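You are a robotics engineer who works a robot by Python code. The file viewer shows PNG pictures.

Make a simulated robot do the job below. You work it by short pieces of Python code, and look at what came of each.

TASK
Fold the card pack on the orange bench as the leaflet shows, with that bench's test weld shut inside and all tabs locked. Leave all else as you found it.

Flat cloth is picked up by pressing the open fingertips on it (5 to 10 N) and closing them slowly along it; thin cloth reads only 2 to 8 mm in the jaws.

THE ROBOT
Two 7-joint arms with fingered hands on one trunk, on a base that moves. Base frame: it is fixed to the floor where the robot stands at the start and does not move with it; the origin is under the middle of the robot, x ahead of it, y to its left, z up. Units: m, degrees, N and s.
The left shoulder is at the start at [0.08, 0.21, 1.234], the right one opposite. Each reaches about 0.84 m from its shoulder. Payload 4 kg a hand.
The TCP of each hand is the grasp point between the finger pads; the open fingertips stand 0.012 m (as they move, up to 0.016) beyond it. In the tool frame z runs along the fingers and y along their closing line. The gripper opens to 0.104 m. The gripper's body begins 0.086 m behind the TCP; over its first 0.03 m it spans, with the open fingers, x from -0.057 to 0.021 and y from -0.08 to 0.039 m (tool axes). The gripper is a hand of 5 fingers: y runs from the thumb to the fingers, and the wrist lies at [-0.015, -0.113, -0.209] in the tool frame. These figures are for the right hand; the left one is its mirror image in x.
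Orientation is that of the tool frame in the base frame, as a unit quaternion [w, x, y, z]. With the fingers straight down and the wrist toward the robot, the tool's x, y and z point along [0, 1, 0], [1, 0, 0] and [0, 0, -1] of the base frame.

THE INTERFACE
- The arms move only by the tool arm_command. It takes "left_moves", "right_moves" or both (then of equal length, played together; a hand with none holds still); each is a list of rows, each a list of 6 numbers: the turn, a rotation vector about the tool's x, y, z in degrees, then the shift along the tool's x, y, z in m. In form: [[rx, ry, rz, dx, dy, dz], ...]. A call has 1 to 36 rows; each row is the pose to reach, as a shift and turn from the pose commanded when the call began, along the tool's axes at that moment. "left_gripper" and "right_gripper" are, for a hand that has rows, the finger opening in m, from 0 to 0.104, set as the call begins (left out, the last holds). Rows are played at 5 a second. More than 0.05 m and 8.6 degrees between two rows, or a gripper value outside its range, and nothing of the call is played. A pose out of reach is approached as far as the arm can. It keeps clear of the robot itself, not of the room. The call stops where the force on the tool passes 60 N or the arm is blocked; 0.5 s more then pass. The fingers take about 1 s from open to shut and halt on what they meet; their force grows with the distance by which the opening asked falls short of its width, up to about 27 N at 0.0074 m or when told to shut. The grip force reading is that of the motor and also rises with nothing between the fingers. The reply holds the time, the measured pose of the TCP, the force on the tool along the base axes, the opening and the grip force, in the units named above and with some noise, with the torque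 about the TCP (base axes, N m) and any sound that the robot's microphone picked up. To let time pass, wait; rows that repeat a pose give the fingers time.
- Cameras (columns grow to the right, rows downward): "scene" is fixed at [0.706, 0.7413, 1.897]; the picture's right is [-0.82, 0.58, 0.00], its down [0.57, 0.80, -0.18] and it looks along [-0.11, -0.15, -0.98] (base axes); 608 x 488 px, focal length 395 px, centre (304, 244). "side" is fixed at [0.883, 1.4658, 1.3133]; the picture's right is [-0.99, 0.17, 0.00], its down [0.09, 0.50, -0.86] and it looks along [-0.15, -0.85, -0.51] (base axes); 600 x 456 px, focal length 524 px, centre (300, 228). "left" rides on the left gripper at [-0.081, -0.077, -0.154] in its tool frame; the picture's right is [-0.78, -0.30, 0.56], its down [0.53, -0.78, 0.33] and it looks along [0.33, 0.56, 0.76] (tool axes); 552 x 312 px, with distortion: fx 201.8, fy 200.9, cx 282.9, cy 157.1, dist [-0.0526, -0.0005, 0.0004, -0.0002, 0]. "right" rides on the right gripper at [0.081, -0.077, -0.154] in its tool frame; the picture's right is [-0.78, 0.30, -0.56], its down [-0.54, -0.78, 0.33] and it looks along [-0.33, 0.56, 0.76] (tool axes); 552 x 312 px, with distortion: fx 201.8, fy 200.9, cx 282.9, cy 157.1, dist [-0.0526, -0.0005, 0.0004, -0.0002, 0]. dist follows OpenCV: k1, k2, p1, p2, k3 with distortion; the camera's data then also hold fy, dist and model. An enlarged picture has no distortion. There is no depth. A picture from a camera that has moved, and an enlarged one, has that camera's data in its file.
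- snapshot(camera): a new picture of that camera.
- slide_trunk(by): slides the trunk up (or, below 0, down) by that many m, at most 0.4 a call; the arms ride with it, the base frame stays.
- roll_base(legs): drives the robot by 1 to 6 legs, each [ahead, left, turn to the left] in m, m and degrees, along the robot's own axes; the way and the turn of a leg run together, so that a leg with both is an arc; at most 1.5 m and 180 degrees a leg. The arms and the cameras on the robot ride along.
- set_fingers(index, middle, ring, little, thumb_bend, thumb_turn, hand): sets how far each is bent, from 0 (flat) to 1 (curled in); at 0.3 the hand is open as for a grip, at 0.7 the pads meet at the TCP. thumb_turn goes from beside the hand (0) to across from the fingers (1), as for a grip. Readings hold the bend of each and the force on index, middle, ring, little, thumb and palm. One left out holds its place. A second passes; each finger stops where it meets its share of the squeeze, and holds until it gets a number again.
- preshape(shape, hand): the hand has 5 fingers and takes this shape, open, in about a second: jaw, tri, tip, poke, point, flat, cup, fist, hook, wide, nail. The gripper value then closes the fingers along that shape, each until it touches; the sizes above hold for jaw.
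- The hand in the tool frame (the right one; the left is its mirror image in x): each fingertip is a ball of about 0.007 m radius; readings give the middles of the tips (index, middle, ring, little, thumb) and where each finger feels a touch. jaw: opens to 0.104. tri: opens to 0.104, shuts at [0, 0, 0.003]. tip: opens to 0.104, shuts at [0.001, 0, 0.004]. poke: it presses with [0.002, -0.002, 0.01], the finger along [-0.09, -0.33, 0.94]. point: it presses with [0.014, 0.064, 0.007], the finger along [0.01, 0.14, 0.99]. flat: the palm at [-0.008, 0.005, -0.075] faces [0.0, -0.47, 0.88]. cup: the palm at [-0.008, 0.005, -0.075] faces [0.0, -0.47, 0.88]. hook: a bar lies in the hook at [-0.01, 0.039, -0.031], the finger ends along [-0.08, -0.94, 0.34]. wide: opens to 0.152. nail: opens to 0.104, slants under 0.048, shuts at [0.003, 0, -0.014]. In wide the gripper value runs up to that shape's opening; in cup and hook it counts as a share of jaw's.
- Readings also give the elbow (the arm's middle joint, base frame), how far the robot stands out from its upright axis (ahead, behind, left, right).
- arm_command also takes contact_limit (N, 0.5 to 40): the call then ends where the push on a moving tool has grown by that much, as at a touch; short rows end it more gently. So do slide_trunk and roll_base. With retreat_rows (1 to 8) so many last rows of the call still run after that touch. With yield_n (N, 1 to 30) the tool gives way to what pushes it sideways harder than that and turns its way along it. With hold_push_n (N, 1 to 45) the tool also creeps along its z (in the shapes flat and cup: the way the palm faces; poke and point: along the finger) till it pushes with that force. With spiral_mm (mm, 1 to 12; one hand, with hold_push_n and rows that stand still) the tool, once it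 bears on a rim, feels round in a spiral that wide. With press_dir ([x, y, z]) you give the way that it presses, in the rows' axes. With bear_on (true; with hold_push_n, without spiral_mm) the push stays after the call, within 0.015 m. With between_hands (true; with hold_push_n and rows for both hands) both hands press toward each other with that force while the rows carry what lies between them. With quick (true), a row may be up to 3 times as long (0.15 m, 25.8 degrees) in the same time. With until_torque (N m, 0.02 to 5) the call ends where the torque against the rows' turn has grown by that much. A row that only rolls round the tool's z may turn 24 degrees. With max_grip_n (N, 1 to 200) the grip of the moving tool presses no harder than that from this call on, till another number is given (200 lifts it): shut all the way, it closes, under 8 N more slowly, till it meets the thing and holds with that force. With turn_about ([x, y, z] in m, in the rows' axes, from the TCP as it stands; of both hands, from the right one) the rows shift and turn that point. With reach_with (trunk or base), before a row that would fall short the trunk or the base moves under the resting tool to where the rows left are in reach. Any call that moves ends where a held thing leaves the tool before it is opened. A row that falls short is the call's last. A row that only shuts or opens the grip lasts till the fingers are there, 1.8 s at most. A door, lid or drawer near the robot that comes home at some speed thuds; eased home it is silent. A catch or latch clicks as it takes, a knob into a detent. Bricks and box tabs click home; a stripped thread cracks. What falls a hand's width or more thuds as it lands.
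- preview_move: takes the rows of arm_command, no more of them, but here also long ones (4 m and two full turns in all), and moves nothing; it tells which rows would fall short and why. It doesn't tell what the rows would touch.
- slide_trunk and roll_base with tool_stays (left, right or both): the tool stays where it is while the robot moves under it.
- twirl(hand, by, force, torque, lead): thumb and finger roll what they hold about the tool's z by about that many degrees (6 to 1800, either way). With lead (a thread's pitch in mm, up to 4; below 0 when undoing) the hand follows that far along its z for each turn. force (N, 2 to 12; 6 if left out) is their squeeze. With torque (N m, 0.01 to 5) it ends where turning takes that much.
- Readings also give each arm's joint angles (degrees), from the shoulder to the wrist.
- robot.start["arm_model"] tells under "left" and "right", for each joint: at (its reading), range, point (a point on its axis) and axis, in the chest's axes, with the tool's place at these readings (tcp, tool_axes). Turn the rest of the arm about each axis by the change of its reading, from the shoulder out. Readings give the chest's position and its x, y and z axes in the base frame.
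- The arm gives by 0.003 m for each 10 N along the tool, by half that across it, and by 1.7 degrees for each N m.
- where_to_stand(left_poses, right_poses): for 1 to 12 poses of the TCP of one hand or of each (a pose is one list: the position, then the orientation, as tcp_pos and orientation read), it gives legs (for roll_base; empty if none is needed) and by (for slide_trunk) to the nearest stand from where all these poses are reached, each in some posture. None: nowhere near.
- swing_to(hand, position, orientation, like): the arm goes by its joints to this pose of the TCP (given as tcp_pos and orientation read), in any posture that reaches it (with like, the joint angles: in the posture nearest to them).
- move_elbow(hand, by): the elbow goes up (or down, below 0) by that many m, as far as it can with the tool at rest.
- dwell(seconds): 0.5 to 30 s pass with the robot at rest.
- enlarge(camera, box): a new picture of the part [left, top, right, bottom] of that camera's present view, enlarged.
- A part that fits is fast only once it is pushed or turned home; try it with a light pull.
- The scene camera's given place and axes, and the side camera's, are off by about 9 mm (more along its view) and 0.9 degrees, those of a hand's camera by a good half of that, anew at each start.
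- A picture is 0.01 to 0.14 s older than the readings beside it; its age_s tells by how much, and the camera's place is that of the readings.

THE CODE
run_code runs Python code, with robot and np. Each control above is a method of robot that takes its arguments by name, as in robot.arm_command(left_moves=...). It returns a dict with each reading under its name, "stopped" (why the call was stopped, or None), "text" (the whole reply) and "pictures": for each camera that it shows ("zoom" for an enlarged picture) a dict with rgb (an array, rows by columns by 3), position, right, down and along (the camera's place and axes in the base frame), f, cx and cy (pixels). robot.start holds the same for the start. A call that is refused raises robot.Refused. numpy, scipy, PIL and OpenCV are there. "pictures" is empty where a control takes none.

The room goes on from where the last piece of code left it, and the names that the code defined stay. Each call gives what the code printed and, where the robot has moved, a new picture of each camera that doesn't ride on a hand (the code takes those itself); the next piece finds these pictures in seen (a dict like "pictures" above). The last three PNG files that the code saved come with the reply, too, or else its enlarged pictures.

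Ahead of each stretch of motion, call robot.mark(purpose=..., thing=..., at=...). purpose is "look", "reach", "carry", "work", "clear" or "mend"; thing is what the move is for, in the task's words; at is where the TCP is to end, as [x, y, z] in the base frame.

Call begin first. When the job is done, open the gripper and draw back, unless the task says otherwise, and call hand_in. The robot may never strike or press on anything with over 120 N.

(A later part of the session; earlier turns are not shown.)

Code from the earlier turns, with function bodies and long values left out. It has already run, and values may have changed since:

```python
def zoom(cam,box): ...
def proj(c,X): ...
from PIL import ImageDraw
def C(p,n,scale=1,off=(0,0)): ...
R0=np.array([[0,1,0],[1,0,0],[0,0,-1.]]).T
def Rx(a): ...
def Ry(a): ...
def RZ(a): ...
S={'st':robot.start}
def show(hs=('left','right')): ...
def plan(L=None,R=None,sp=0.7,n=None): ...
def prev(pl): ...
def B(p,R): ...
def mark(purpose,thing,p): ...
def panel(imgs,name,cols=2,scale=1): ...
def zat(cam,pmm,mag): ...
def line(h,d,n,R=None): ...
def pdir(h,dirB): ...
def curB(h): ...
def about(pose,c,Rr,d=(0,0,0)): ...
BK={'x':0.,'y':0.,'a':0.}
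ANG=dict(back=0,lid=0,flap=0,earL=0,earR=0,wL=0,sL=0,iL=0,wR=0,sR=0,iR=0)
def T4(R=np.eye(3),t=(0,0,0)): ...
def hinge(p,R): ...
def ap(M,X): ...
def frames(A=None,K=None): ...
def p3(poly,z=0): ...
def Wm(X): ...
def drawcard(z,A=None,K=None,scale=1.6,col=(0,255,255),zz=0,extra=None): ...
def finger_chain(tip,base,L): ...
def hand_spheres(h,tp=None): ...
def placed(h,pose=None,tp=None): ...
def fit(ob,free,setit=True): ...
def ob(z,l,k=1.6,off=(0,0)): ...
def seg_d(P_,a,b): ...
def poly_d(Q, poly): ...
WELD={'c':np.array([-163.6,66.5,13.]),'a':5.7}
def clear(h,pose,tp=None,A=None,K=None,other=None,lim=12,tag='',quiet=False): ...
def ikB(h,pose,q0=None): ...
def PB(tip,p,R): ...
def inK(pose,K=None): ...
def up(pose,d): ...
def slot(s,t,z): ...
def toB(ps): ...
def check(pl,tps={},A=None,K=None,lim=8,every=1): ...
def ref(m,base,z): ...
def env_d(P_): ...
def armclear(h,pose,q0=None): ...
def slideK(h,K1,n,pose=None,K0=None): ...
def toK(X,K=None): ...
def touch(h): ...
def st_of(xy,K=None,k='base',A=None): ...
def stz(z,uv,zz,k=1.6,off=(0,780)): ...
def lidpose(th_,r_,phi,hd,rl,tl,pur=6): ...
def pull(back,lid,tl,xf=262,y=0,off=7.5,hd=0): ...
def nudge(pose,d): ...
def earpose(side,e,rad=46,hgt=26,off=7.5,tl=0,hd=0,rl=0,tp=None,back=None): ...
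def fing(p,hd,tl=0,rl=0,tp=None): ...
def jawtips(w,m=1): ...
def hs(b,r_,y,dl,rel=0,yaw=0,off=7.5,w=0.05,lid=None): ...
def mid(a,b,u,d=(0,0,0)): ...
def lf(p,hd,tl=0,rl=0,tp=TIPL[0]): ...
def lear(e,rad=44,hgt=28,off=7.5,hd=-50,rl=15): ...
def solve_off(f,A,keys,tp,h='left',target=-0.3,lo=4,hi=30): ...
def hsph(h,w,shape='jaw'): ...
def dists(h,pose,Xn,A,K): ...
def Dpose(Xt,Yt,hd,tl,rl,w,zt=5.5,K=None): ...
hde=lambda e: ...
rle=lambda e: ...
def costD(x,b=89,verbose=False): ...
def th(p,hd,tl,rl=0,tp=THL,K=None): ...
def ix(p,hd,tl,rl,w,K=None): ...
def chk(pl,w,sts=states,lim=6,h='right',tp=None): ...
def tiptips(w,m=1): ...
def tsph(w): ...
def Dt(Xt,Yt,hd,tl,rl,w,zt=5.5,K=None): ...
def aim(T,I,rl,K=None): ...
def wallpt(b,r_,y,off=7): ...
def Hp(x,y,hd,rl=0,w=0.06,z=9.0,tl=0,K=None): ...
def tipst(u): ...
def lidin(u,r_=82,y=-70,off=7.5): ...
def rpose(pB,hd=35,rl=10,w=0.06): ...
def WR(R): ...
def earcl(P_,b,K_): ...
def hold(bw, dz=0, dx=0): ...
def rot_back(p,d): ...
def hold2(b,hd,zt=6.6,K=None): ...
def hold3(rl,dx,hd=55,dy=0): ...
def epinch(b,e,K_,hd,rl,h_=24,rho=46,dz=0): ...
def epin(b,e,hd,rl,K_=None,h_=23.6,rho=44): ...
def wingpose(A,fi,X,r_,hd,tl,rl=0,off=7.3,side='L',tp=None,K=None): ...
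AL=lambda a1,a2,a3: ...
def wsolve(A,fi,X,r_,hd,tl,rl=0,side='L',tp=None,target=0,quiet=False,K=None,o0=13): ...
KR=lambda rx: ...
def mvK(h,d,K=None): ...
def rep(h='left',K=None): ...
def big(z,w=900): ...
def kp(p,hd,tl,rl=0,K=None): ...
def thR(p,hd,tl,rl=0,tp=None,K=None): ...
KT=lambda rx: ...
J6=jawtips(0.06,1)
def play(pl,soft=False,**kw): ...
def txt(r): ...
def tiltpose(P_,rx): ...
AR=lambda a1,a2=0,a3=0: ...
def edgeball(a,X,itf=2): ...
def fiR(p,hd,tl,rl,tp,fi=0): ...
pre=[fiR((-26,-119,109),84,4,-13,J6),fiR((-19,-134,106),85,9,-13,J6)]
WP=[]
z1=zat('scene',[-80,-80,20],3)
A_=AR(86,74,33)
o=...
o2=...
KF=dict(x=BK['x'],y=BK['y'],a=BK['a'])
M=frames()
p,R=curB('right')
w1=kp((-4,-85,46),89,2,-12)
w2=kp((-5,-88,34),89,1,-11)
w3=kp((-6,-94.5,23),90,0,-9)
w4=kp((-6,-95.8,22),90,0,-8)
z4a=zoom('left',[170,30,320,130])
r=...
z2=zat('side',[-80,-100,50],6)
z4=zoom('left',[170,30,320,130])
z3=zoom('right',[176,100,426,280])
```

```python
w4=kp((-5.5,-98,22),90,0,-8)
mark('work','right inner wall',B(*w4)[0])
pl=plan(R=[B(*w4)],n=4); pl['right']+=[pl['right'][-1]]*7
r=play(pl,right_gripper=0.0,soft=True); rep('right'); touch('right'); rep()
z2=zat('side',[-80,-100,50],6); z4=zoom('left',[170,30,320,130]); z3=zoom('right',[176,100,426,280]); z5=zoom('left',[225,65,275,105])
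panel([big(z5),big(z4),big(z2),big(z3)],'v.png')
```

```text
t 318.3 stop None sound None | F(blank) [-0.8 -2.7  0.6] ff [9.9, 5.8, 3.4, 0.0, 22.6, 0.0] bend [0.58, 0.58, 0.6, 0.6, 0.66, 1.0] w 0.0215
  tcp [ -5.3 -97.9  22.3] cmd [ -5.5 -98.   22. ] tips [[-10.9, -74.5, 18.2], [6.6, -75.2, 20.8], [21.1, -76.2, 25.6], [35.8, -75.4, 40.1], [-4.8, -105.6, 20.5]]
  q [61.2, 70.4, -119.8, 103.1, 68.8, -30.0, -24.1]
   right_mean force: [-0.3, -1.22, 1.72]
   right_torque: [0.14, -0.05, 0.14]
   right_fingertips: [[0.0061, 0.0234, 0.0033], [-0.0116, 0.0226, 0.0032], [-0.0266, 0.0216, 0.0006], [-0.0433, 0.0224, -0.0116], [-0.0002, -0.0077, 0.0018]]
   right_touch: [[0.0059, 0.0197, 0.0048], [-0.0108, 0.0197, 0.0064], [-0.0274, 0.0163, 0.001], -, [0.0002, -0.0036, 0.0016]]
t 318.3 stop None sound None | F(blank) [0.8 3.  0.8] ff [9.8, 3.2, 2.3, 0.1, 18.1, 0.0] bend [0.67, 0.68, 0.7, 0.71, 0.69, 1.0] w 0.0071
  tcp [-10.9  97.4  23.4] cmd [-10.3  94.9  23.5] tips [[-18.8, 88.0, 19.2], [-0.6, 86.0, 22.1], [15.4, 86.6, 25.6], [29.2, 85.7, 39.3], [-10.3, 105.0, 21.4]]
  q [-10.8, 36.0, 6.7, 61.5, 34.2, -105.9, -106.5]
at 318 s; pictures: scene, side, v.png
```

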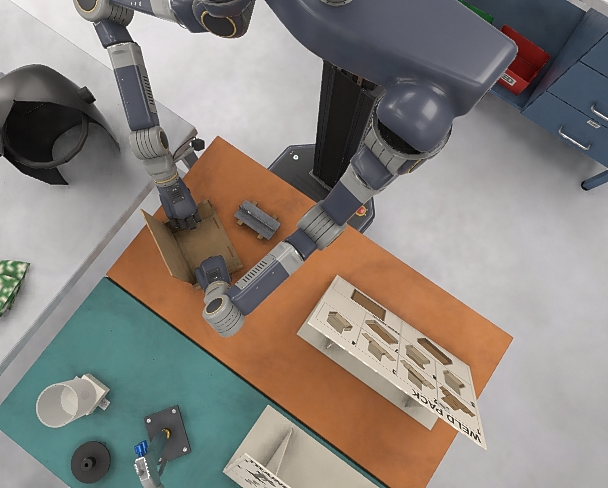

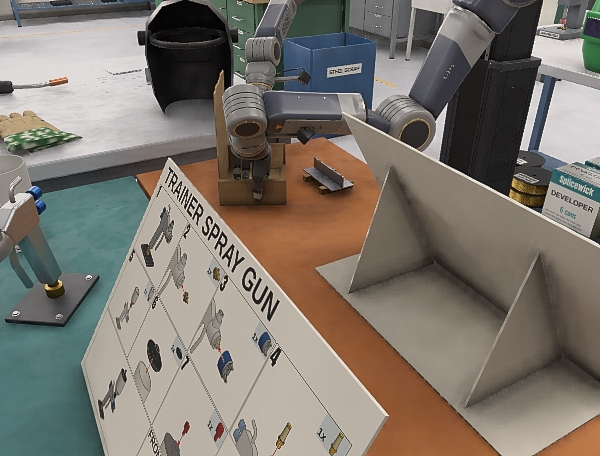

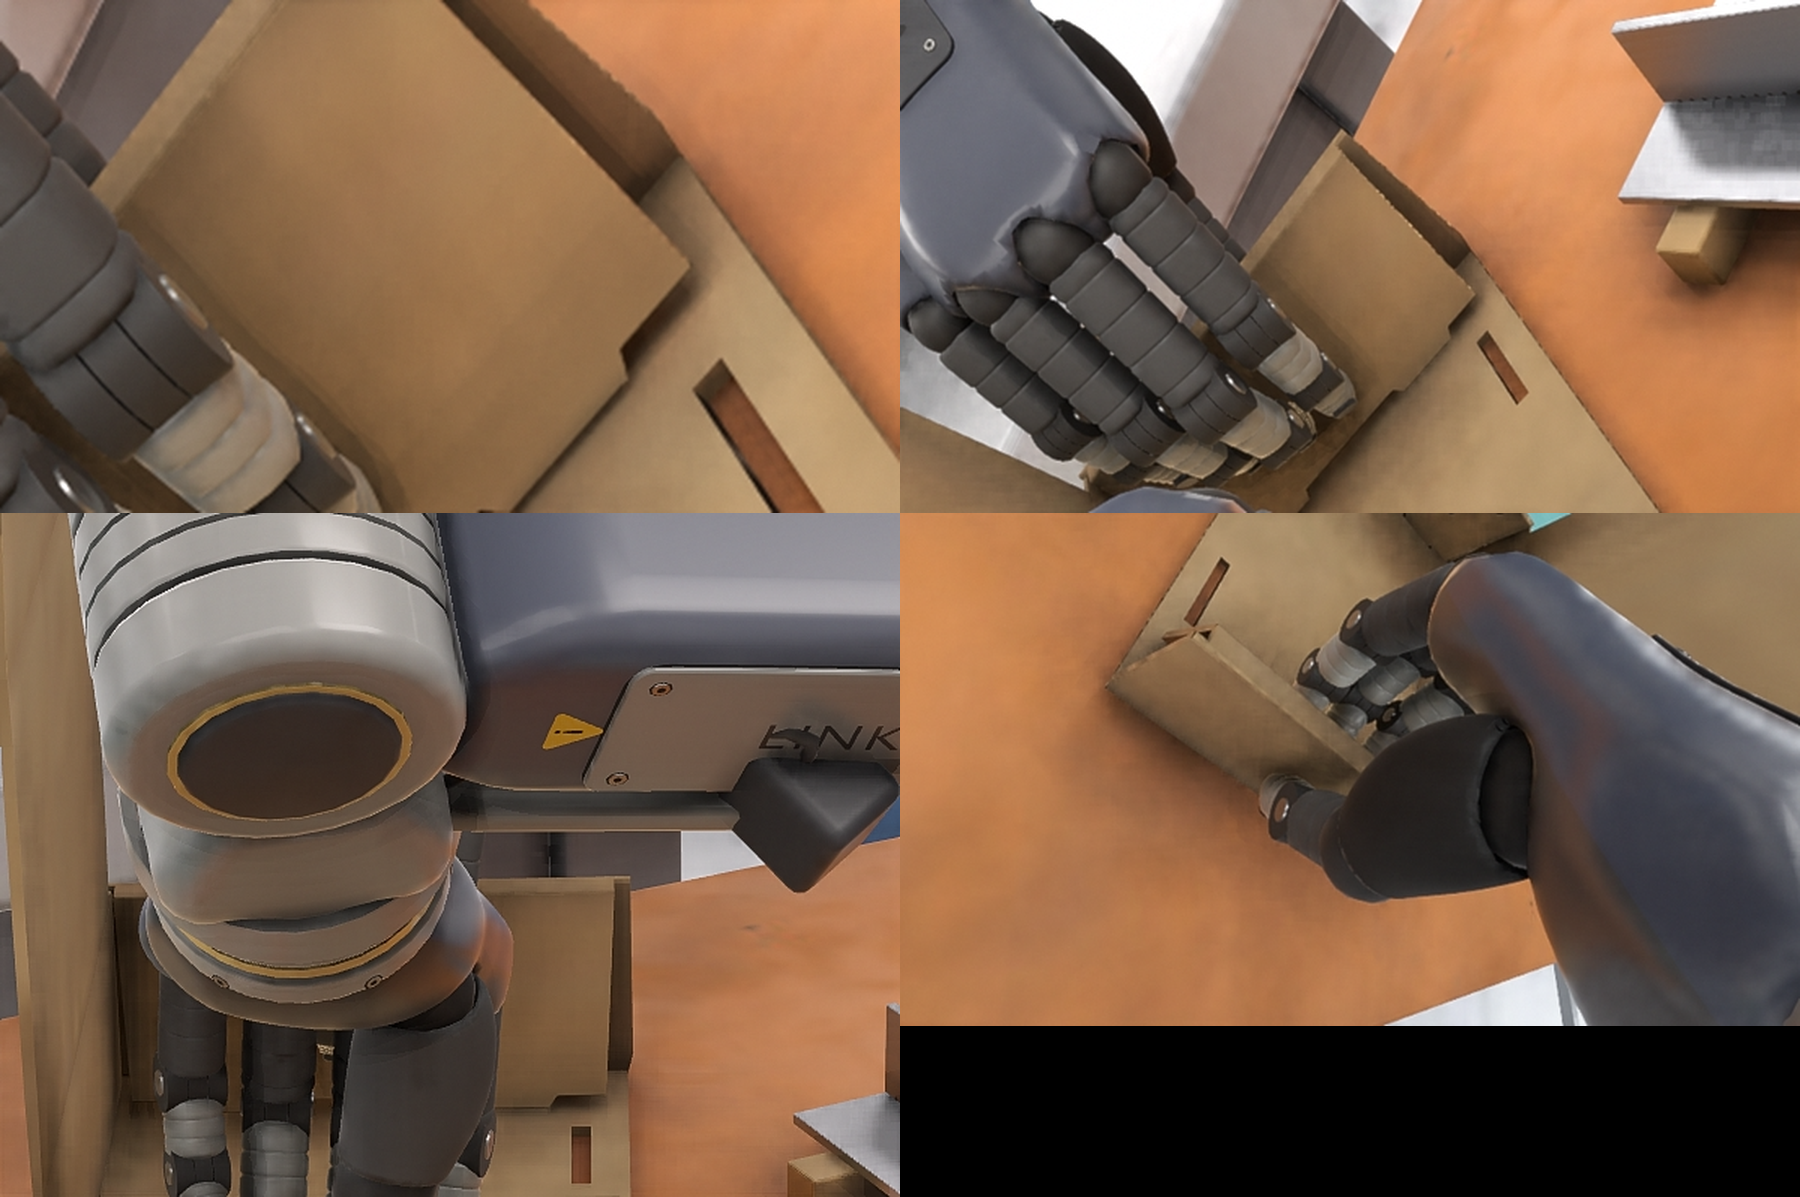

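```python
p,R=curB('right'); M=frames(None,KF)['base']; c_=ap(M,(-5,-93,20)); Rr=M[:3,:3]@Rx(12)@M[:3,:3].T
w5=(c_+Rr@(p-c_),Rr@R); print(toK(w5[0],KF),armclear('right',w5))
mark('work','right inner wall',B(*w5)[0])
pl=plan(R=[B(*w5)],n=6); pl['right']+=[pl['right'][-1]]*2
r=play(pl,soft=True); rep('right'); touch('right'); rep()
z2=zat('side',[-80,-100,50],6); z4=zoom('left',[170,30,320,130]); z3=zoom('right',[176,100,426,280]); z5=zoom('left',[225,65,275,105])
panel([big(z5),big(z4),big(z2),big(z3)],'v.png')
```

```text
[ -5.5    -98.3066  20.9167] (array([  74.,   60., -118.,  100.,   89.,  -28.,  -56.]), np.float64(0.0), array([-336., -419.,  287.]), array([-125., -223.,  202.]), {})
t 320.4 stop None sound None | F(blank) [-2.  -6.8 -0.2] ff [6.1, 3.4, 4.8, 1.1, 22.8, 0.0] bend [0.64, 0.63, 0.63, 0.61, 0.75, 1.0] w 0.0167
  tcp [ -6.3 -99.8  19.5] cmd [ -5.5 -98.3  20.9] tips [[-12.5, -82.5, 20.2], [4.2, -83.3, 22.3], [19.7, -83.6, 27.6], [34.6, -83.1, 41.2], [-5.7, -102.5, 18.9]]
  q [70.7, 65.9, -122.8, 100.0, 94.4, -21.3, -57.0]
   right_mean force: [-1.34, -7.77, 0.0]
   right_torque: [-0.13, -0.02, 0.18]
   right_fingertips: [[0.0064, 0.0171, 0.0019], [-0.0104, 0.0167, 0.0021], [-0.0265, 0.0174, -0.001], [-0.0431, 0.0206, -0.0119], [-0.0006, -0.0027, 0.0001]]
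   right_touch: [[0.0067, 0.0122, 0.0007], [-0.0117, 0.0123, 0.0009], [-0.0268, 0.0128, -0.0024], [-0.0431, 0.0156, -0.0122], [0.0012, 0.0037, 0.0007]]
t 320.4 stop None sound None | F(blank) [ 1.5  7.1 -0.4] ff [7.8, 2.8, 1.7, 0.0, 19.4, 0.1] bend [0.69, 0.69, 0.7, 0.71, 0.68, 1.0] w 0.0063
  tcp [-10.3  99.3  24.9] cmd [-10.3  94.9  23.5] tips [[-16.3, 89.4, 21.0], [-0.6, 89.2, 22.9], [16.0, 88.6, 27.1], [29.8, 87.7, 40.8], [-9.4, 108.4, 21.7]]
  q [-10.6, 36.1, 6.7, 61.3, 34.0, -105.8, -106.7]
at 320 s; pictures: scene, side, v.png
```

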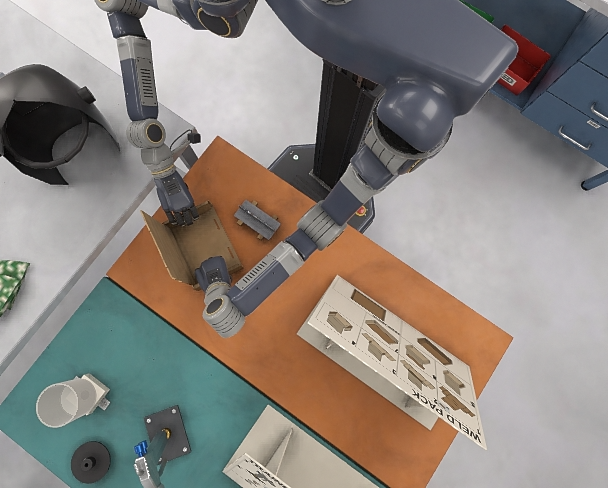

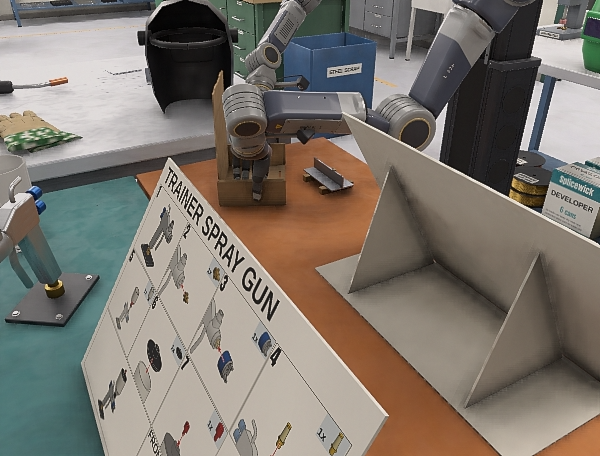

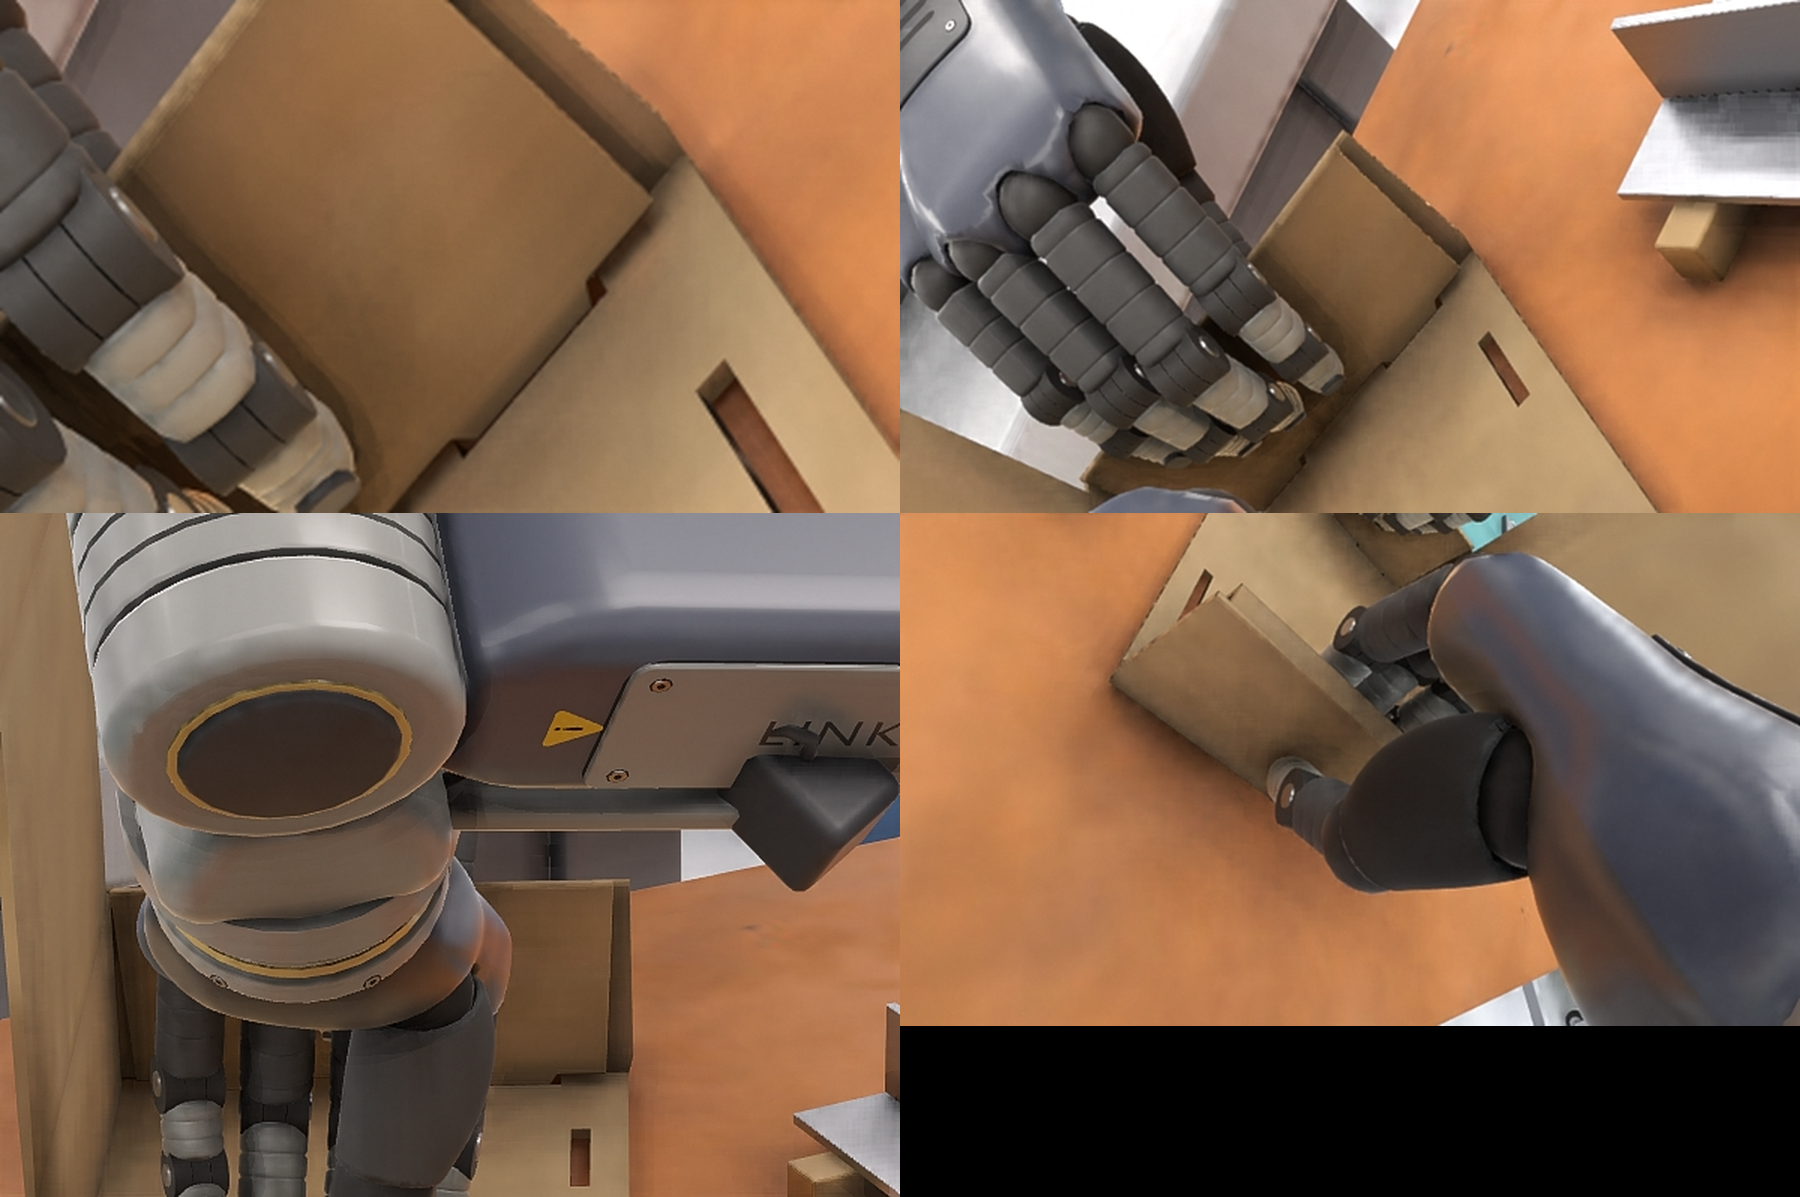

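```python
w6=kp((-6,-102.5,15),90,-3,-8)
print(armclear('right',w6))
mark('work','right inner wall',B(*w6)[0])
pl=plan(R=[B(*w6)],n=7); pl['right']+=[pl['right'][-1]]
r=play(pl,soft=True); rep('right'); touch('right'); rep()
z2=zat('side',[-80,-100,50],6); z4=zoom('left',[170,30,320,130]); z3=zoom('right',[176,100,426,280]); z5=zoom('left',[225,65,275,105])
panel([big(z5),big(z4),big(z2),big(z3)],'v.png')
```

```text
(array([  61.,   66., -117.,  101.,   66.,  -37.,  -25.]), np.float64(0.0), array([-276., -412.,  316.]), array([-108., -178.,  230.]), {'helmet': 38})
TXT ['heard: click, click']
t 322.4 stop None sound None | F(blank) [ 0.8 -3.7 11. ] ff [7.7, 4.0, 4.8, 0.0, 20.0, 0.1] bend [0.64, 0.63, 0.64, 0.62, 0.73, 1.0] w 0.015
  tcp [  -7.3 -100.1   20.1] cmd [  -6.  -102.5   15. ] tips [[-13.3, -83.2, 16.5], [4.5, -83.5, 17.6], [19.6, -83.2, 24.1], [33.2, -79.0, 36.7], [-8.1, -102.1, 19.8]]
  q [58.1, 73.1, -121.2, 103.1, 66.1, -30.0, -18.3]
   right_torque: [0.07, -0.06, 0.13]
   right_fingertips: [[0.0064, 0.0171, 0.0019], [-0.0114, 0.0167, 0.0034], [-0.0273, 0.0167, -0.0007], [-0.0427, 0.0204, -0.0114], [0.0009, -0.0019, 0.0002]]
   right_touch: [[0.0065, 0.0117, 0.0018], [-0.0109, 0.0124, 0.0027], [-0.0275, 0.0103, -0.0009], -, [0.0004, 0.0029, 0.001]]
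t 322.4 stop None sound None | F(blank) [1.2 6.8 0.4] ff [8.0, 3.1, 1.7, 0.0, 18.9, 0.1] bend [0.68, 0.69, 0.7, 0.71, 0.68, 1.0] w 0.0063
  tcp [-10.8  98.8  24.6] cmd [-10.3  94.9  23.5] tips [[-16.8, 88.9, 20.7], [-1.1, 88.7, 22.6], [15.5, 88.1, 27.0], [29.3, 87.2, 40.7], [-9.8, 107.9, 21.4]]
  q [-10.7, 36.1, 6.7, 61.3, 34.1, -105.8, -106.6]
at 322 s; pictures: scene, side, v.png
```

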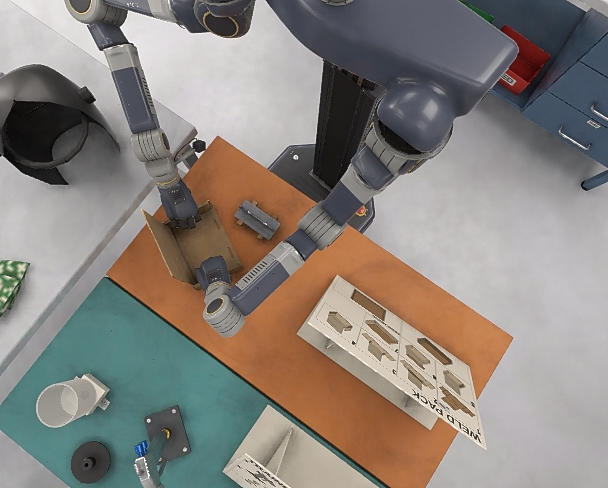

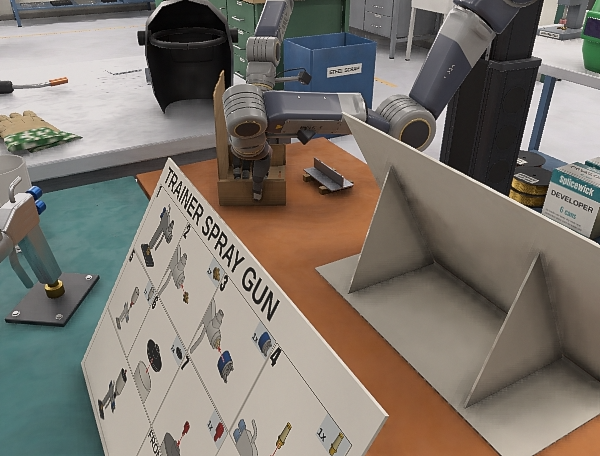

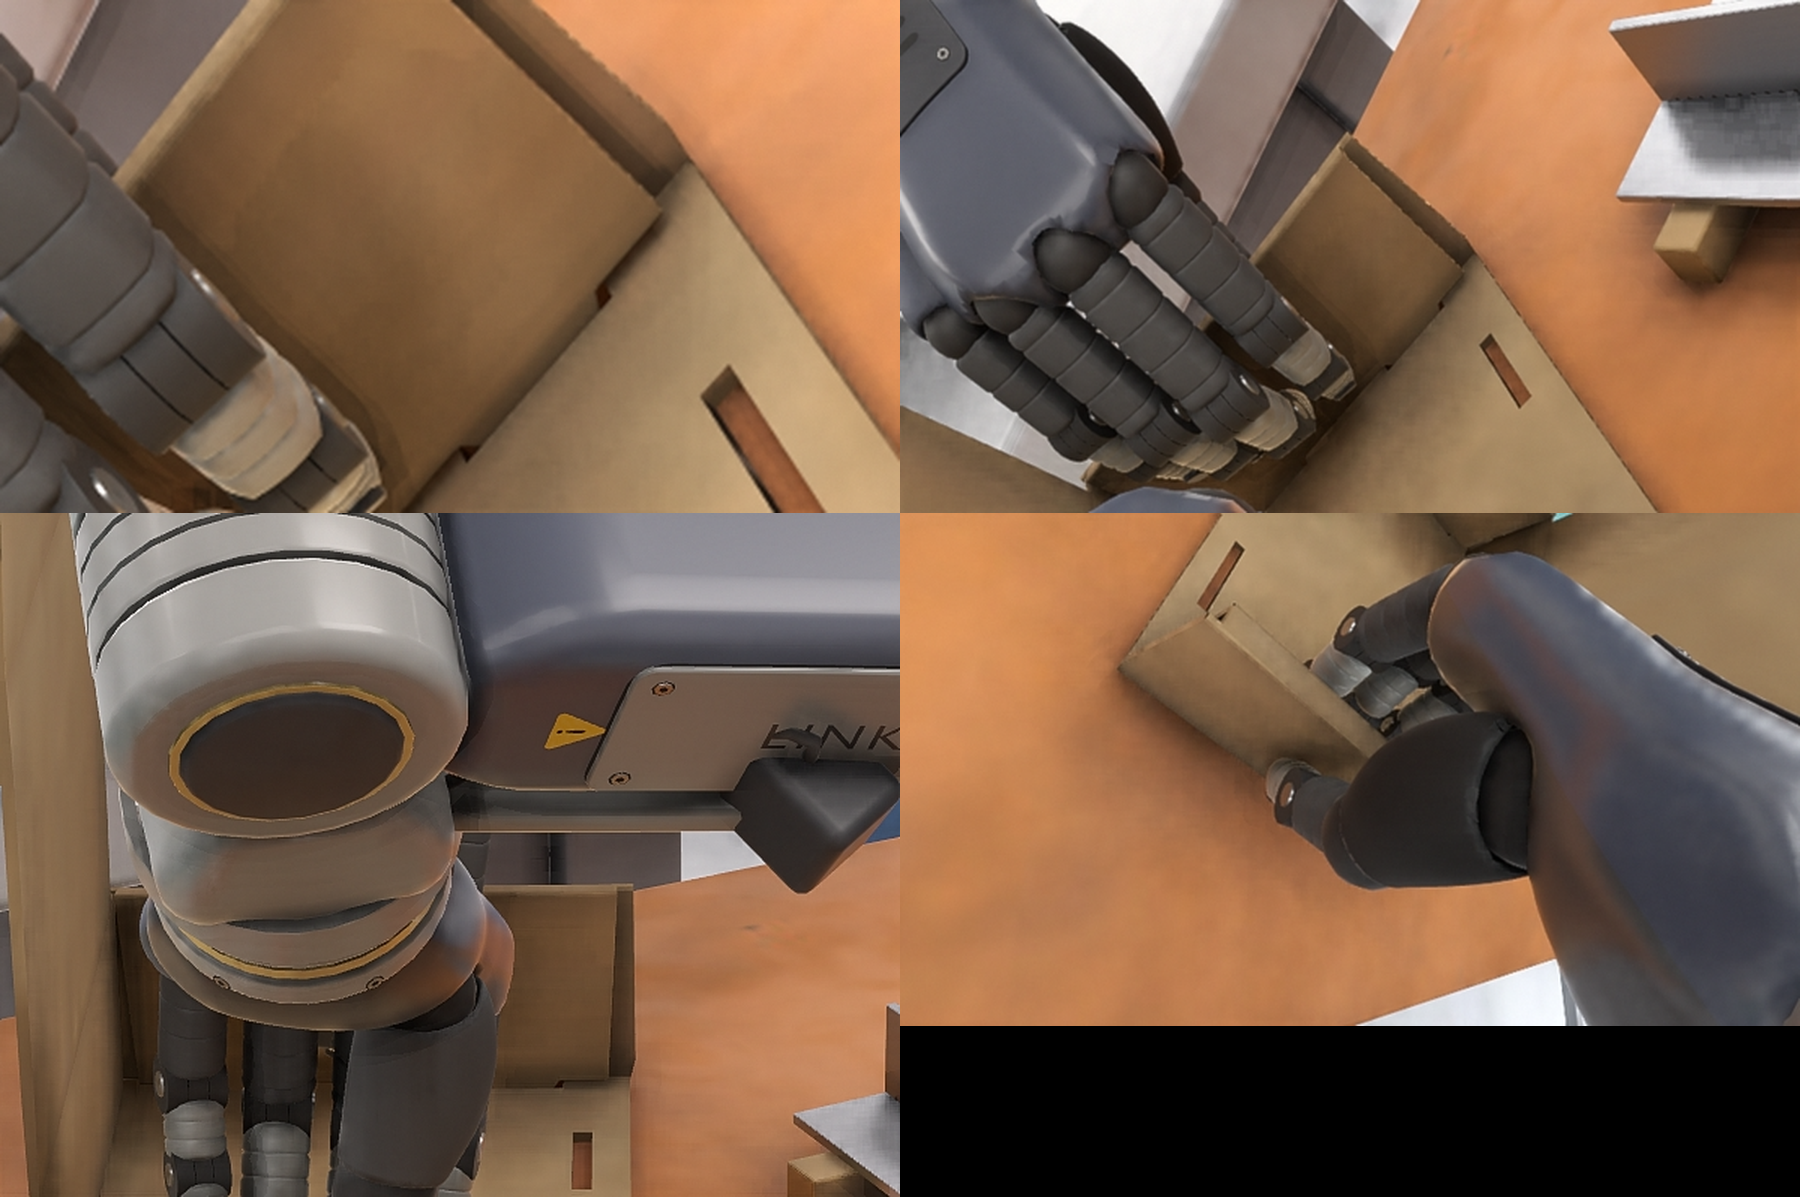

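```python
ANG.update(AR(90,90,90)); print(WELD)
def weldpts(c=None,a=None):
    c=WELD['c'] if c is None else np.array(c,float); a=WELD['a'] if a is None else a
    P_=np.array([[-27.5,-60,0],[27.5,-60,0],[27.5,60,0],[-27.5,60,0],[0,-60,24],[0,60,24],[0,-60,0],[0,60,0]],float)
    return P_@RZ(a).T+c
def drawweld(im,z,c=None,a=None,scale=1.6):
    d=ImageDraw.Draw(im,'RGBA'); X=Wm(weldpts(c,a))
    for i,j in((0,1),(1,2),(2,3),(3,0),(4,5),(4,6),(5,7)): d.line([tuple(proj(z['cam'],X[i])*scale),tuple(proj(z['cam'],X[j])*scale)],fill=(255,255,0,220))
    return im
z1=zat('scene',[-100,40,20],4); z2=zat('side',[-163,66,20],9); z4=zoom('left',[275,10,425,110]); z4['cam']=C(z4,'l')
panel([drawweld(drawcard(z),z) for z in(z1,z2,z4)],'v.png')
for tl in (0,10,20):
  for rl in (0,-12,12):
    P_=(np.array([-163.6,66.5,27.]),RZ(5.7)@Ry(-tl)@Rx(rl)@R0); q=armclear('left',P_,q0=[0,40,20,100,0,-90,0]); print(tl,rl,q)
```

```text
{'c': array([-163.6,   66.5,   13. ]), 'a': 5.7}
0 0 (array([-36.,  -8., -21., 114., -35., -87.,  58.]), np.float64(0.0), array([-438.,  303.,  134.]), array([-278.,   70.,  236.]), {})
0 -12 (array([-26., -18., -21., 119., -29., -70.,  57.]), np.float64(0.0), array([-488.,  317.,  149.]), array([-282.,  113.,  229.]), {})
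0 12 (array([ -42.,    1.,  -21.,  107.,  -39., -100.,   56.]), np.float64(0.0), array([-399.,  278.,  128.]), array([-274.,   27.,  235.]), {})
10 0 (array([-39., -13., -24., 112., -48., -81.,  67.]), np.float64(0.0), array([-454.,  322.,  140.]), array([-312.,   67.,  213.]), {})
10 -12 (array([-29., -24., -24., 117., -45., -61.,  67.]), np.float64(0.0), array([-509.,  336.,  161.]), array([-315.,  110.,  206.]), {})
10 12 (array([-44.,  -3., -25., 105., -50., -96.,  63.]), np.float64(0.0), array([-412.,  293.,  130.]), array([-308.,   23.,  212.]), {})
20 0 (array([-44., -16., -25., 109., -62., -78.,  77.]), np.float64(0.0), array([-459.,  338.,  145.]), array([-342.,   64.,  185.]), {})
20 -12 (array([-38., -26., -22., 113., -62., -58.,  83.]), np.float64(0.0), array([-505.,  361.,  168.]), array([-344.,  107.,  178.]), {})
20 12 (array([-47.,  -6., -28., 102., -61., -94.,  72.]), np.float64(0.0), array([-420.,  305.,  132.]), array([-338.,   20.,  183.]), {})
at 322 s; pictures: v.png
```

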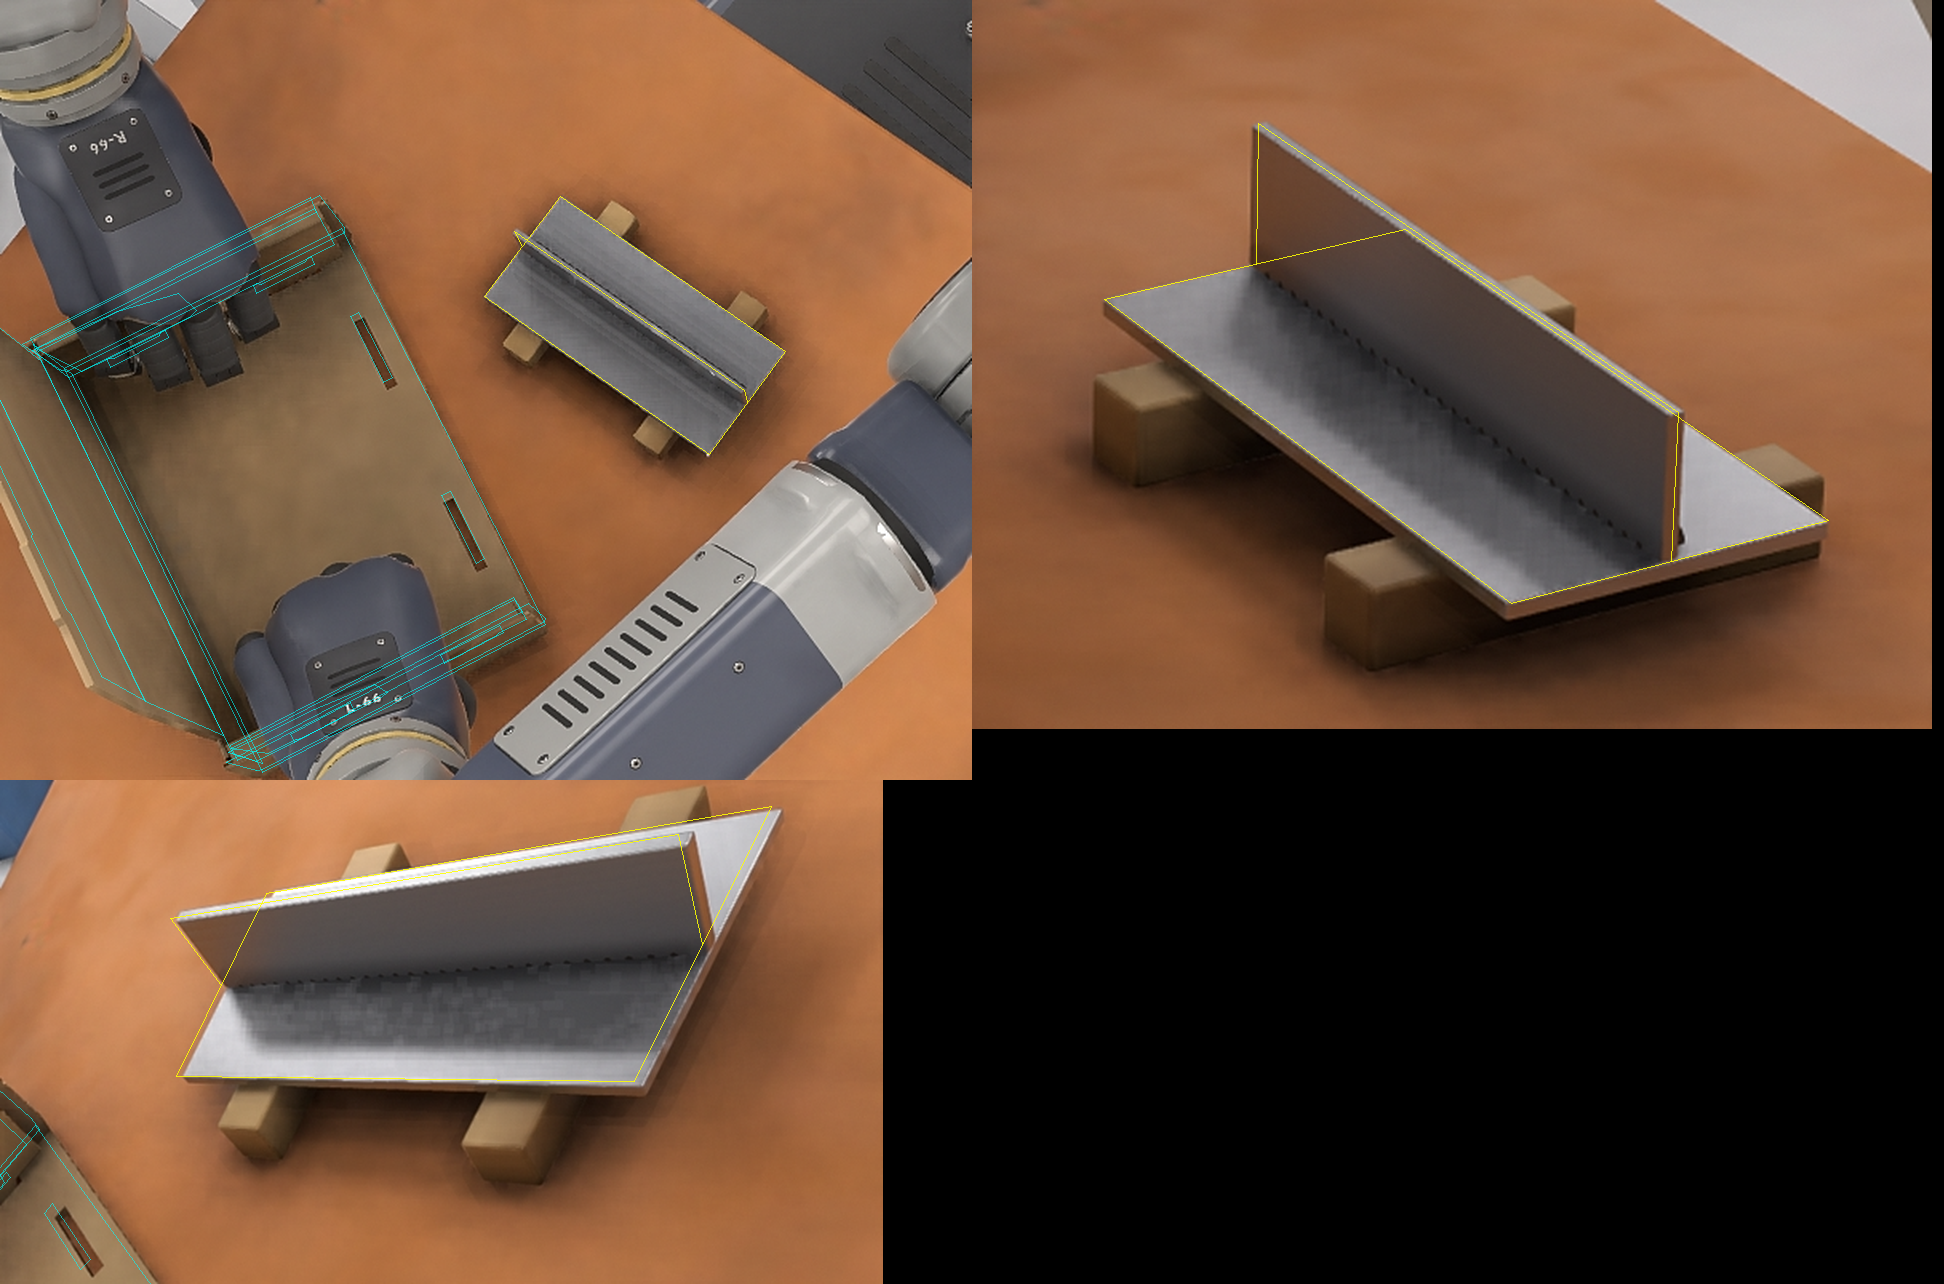

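```python
o=ob(z1,[((375,353),'base',(-54.4,-45)),((466,534),'base',(-54.4,45)),((349,232),'base',(-66.5,-99))])+ob(z4,[((80,1241),'base',(-54.4,-45))],off=(0,780))
fit(o,['x','y','a']); KF=dict(x=BK['x'],y=BK['y'],a=BK['a']); rep(); rep('right')
JL3=jawtips(0.03,-1)
def bp(p,hd,tl=0,rl=0): return (np.array(p,float),RZ(hd)@Ry(-tl)@Rx(rl)@R0)
p,R=curB('left'); pK=toK(p,KF)
a1=kp((pK[0],95.8,40),-95,0,5); a2=kp((pK[0]-3,95.5,74),-92,0,4); a3=bp((-60,100,92),-75,0,2); a4=bp((-135,78,84),-25,0,0); a5=bp((-163.4,64.5,58),5.7); a6=bp((-163.4,64.5,30.5),5.7)
pl=plan(L=[B(*x) for x in(a1,a2,a3,a4,a5,a6)],sp=0.75); pl['left']=[pl['left'][0]]+pl['left']; print(len(pl['left']))
check(pl,{'left':JL3},lim=15); prev(pl)
q0=S['st']['left_joint angles']
for P_ in pl['left'][::4]:
    q=armclear('left',toB(P_),q0); q0=q[0]; print(q)
```

```text
{'x': np.float64(-15.2), 'y': np.float64(9.1), 'a': np.float64(-21.9)} res [ 1.7  0.1  0.7  0.6  0.9  1.4 -3.9 -1.6]
t 322.4 stop None sound None | F(blank) [1.1 6.8 0.4] ff [8.0, 3.1, 1.7, 0.0, 18.9, 0.1] bend [0.68, 0.69, 0.7, 0.71, 0.68, 1.0] w 0.0063
  tcp [-11.6  95.8  24.6] cmd [-11.1  91.9  23.5] tips [[-17.5, 85.8, 20.7], [-1.8, 85.8, 22.6], [14.8, 85.4, 27.0], [28.6, 84.7, 40.7], [-10.8, 104.9, 21.4]]
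  q [-10.7, 36.1, 6.7, 61.3, 34.1, -105.8, -106.6]
t 322.4 stop None sound None | F(blank) [ 0.8 -3.7 11. ] ff [7.7, 4.0, 4.8, 0.0, 20.0, 0.1] bend [0.64, 0.63, 0.64, 0.62, 0.73, 1.0] w 0.015
  tcp [  -5.  -103.1   20.1] cmd [  -3.7 -105.5   15. ] tips [[-11.3, -86.3, 16.5], [6.5, -86.3, 17.6], [21.6, -85.8, 24.1], [35.2, -81.3, 36.7], [-5.9, -105.0, 19.8]]
  q [58.1, 73.1, -121.2, 103.1, 66.1, -30.0, -18.3]
24
rows 24 [('l weld:f1tip', (6.5, 23)), ('l weld:f0tip', (6.5, 23)), ('l weld:thtip', (6.9, 23)), ('l iL:f0tip', (10.0, 0)), ('l weld:f2tip', (10.0, 23)), ('l wL:thtip', (10.4, 0)), ('l iL:f1tip', (11.5, 0)), ('l sL:f0tip', (12.2, 2)), ('l sL:thtip', (13.5, 2)), ('l sL:f1tip', (13.5, 2)), ('l iL:f2tip', (13.9, 0))]
every row is in reach
left fingertips at the last pose, as now bent (base frame): [[0.66, 0.451, 0.831], [0.653, 0.466, 0.832], [0.647, 0.482, 0.835], [0.642, 0.495, 0.847], [0.64, 0.45, 0.832]]
(array([ -11.,   37.,    7.,   63.,   34., -107., -105.]), np.float64(0.0), array([-233.,  229.,  176.]), array([ 59., 205., 245.]), {})
(array([ -13.,   33.,   11.,   78.,   34., -110.,  -88.]), np.float64(0.0), array([-249.,  224.,  167.]), array([ 24., 214., 293.]), {})
(array([ -19.,   18.,   13.,  101.,   31., -103.,  -61.]), np.float64(0.0), array([-322.,  232.,  138.]), array([-70., 213., 301.]), {})
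(array([-25.,   4.,   9., 117.,  20., -89., -31.]), np.float64(0.0), array([-393.,  259.,  128.]), array([-156.,  190.,  299.]), {})
(array([-33.,  -6.,  -2., 125.,  -5., -82.,   6.]), np.float64(0.0), array([-434.,  289.,  132.]), array([-226.,  145.,  294.]), {})
(array([-41.,  -6., -14., 121., -30., -91.,  45.]), np.float64(0.0), array([-426.,  298.,  132.]), array([-273.,   86.,  279.]), {})
at 322 s; pictures: scene, side
```

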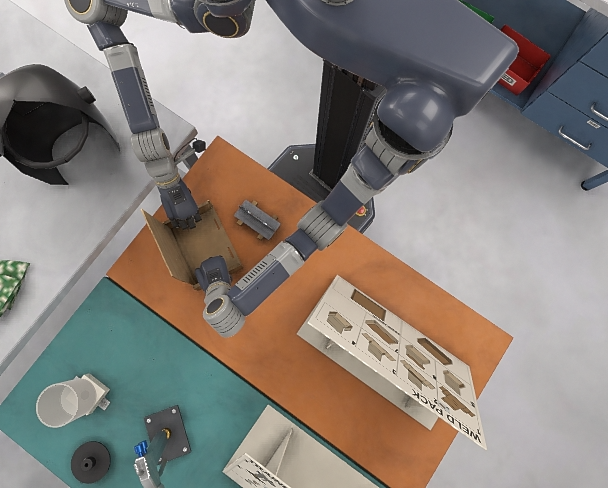

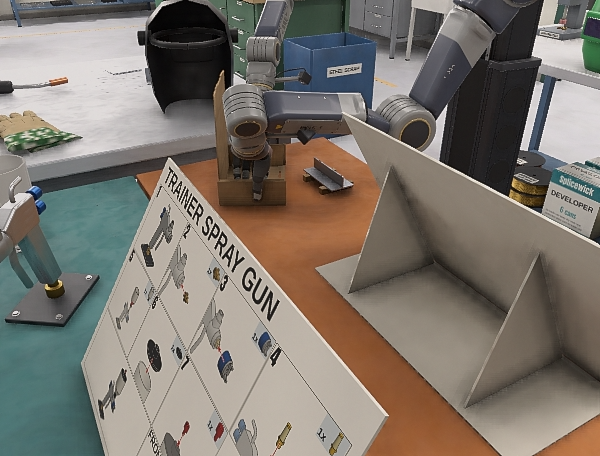

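```python
mark('reach','test weld',B(*a6)[0])
r=play(pl,left_gripper=0.03); show(('left',)); rep('right')
z1=zat('scene',[-100,40,20],4); z2=zat('side',[-163,66,20],7); z4=zoom('left',[200,100,380,240]); z4['cam']=C(z4,'l'); z3=zoom('right',[176,20,426,200]); z3['cam']=C(z3,'r')
panel([drawweld(drawcard(z),z) for z in(z1,z2,z4,z3)],'v.png')
```

```text
t 327.8 stopped: None | sound: None
left tcp(mm) [-163.6   64.8   31.1] err [-0.2  0.3  0.6] ang 0.4 F [-0.2 -0.   0.2] w 0.0292 ff [0.1, 0.1, 0.0, 0.1, 0.1, 0.1]
   tips [[-141.8, 61.2, 27.3], [-143.0, 77.4, 26.3], [-144.9, 94.9, 30.7], [-143.4, 108.9, 43.3], [-186.1, 62.7, 28.0]]
   q [-43.7, -7.5, -14.4, 114.2, -34.3, -88.5, 58.5] elbow [-0.431  0.305  0.134]
t 327.8 stop None sound None | F(blank) [ 0.8 -1.1 10.6] ff [9.2, 4.6, 5.3, 0.0, 20.2, 0.0] bend [0.64, 0.64, 0.65, 0.63, 0.73, 1.0] w 0.013
  tcp [  -5.1 -102.9   20.2] cmd [  -3.7 -105.5   15. ] tips [[-11.4, -86.1, 16.6], [5.8, -85.6, 19.8], [20.7, -87.0, 25.1], [35.6, -82.9, 37.1], [-5.9, -104.9, 19.9]]
  q [57.8, 73.1, -121.1, 102.8, 66.6, -30.0, -18.4]
at 328 s; pictures: scene, side, v.png
```

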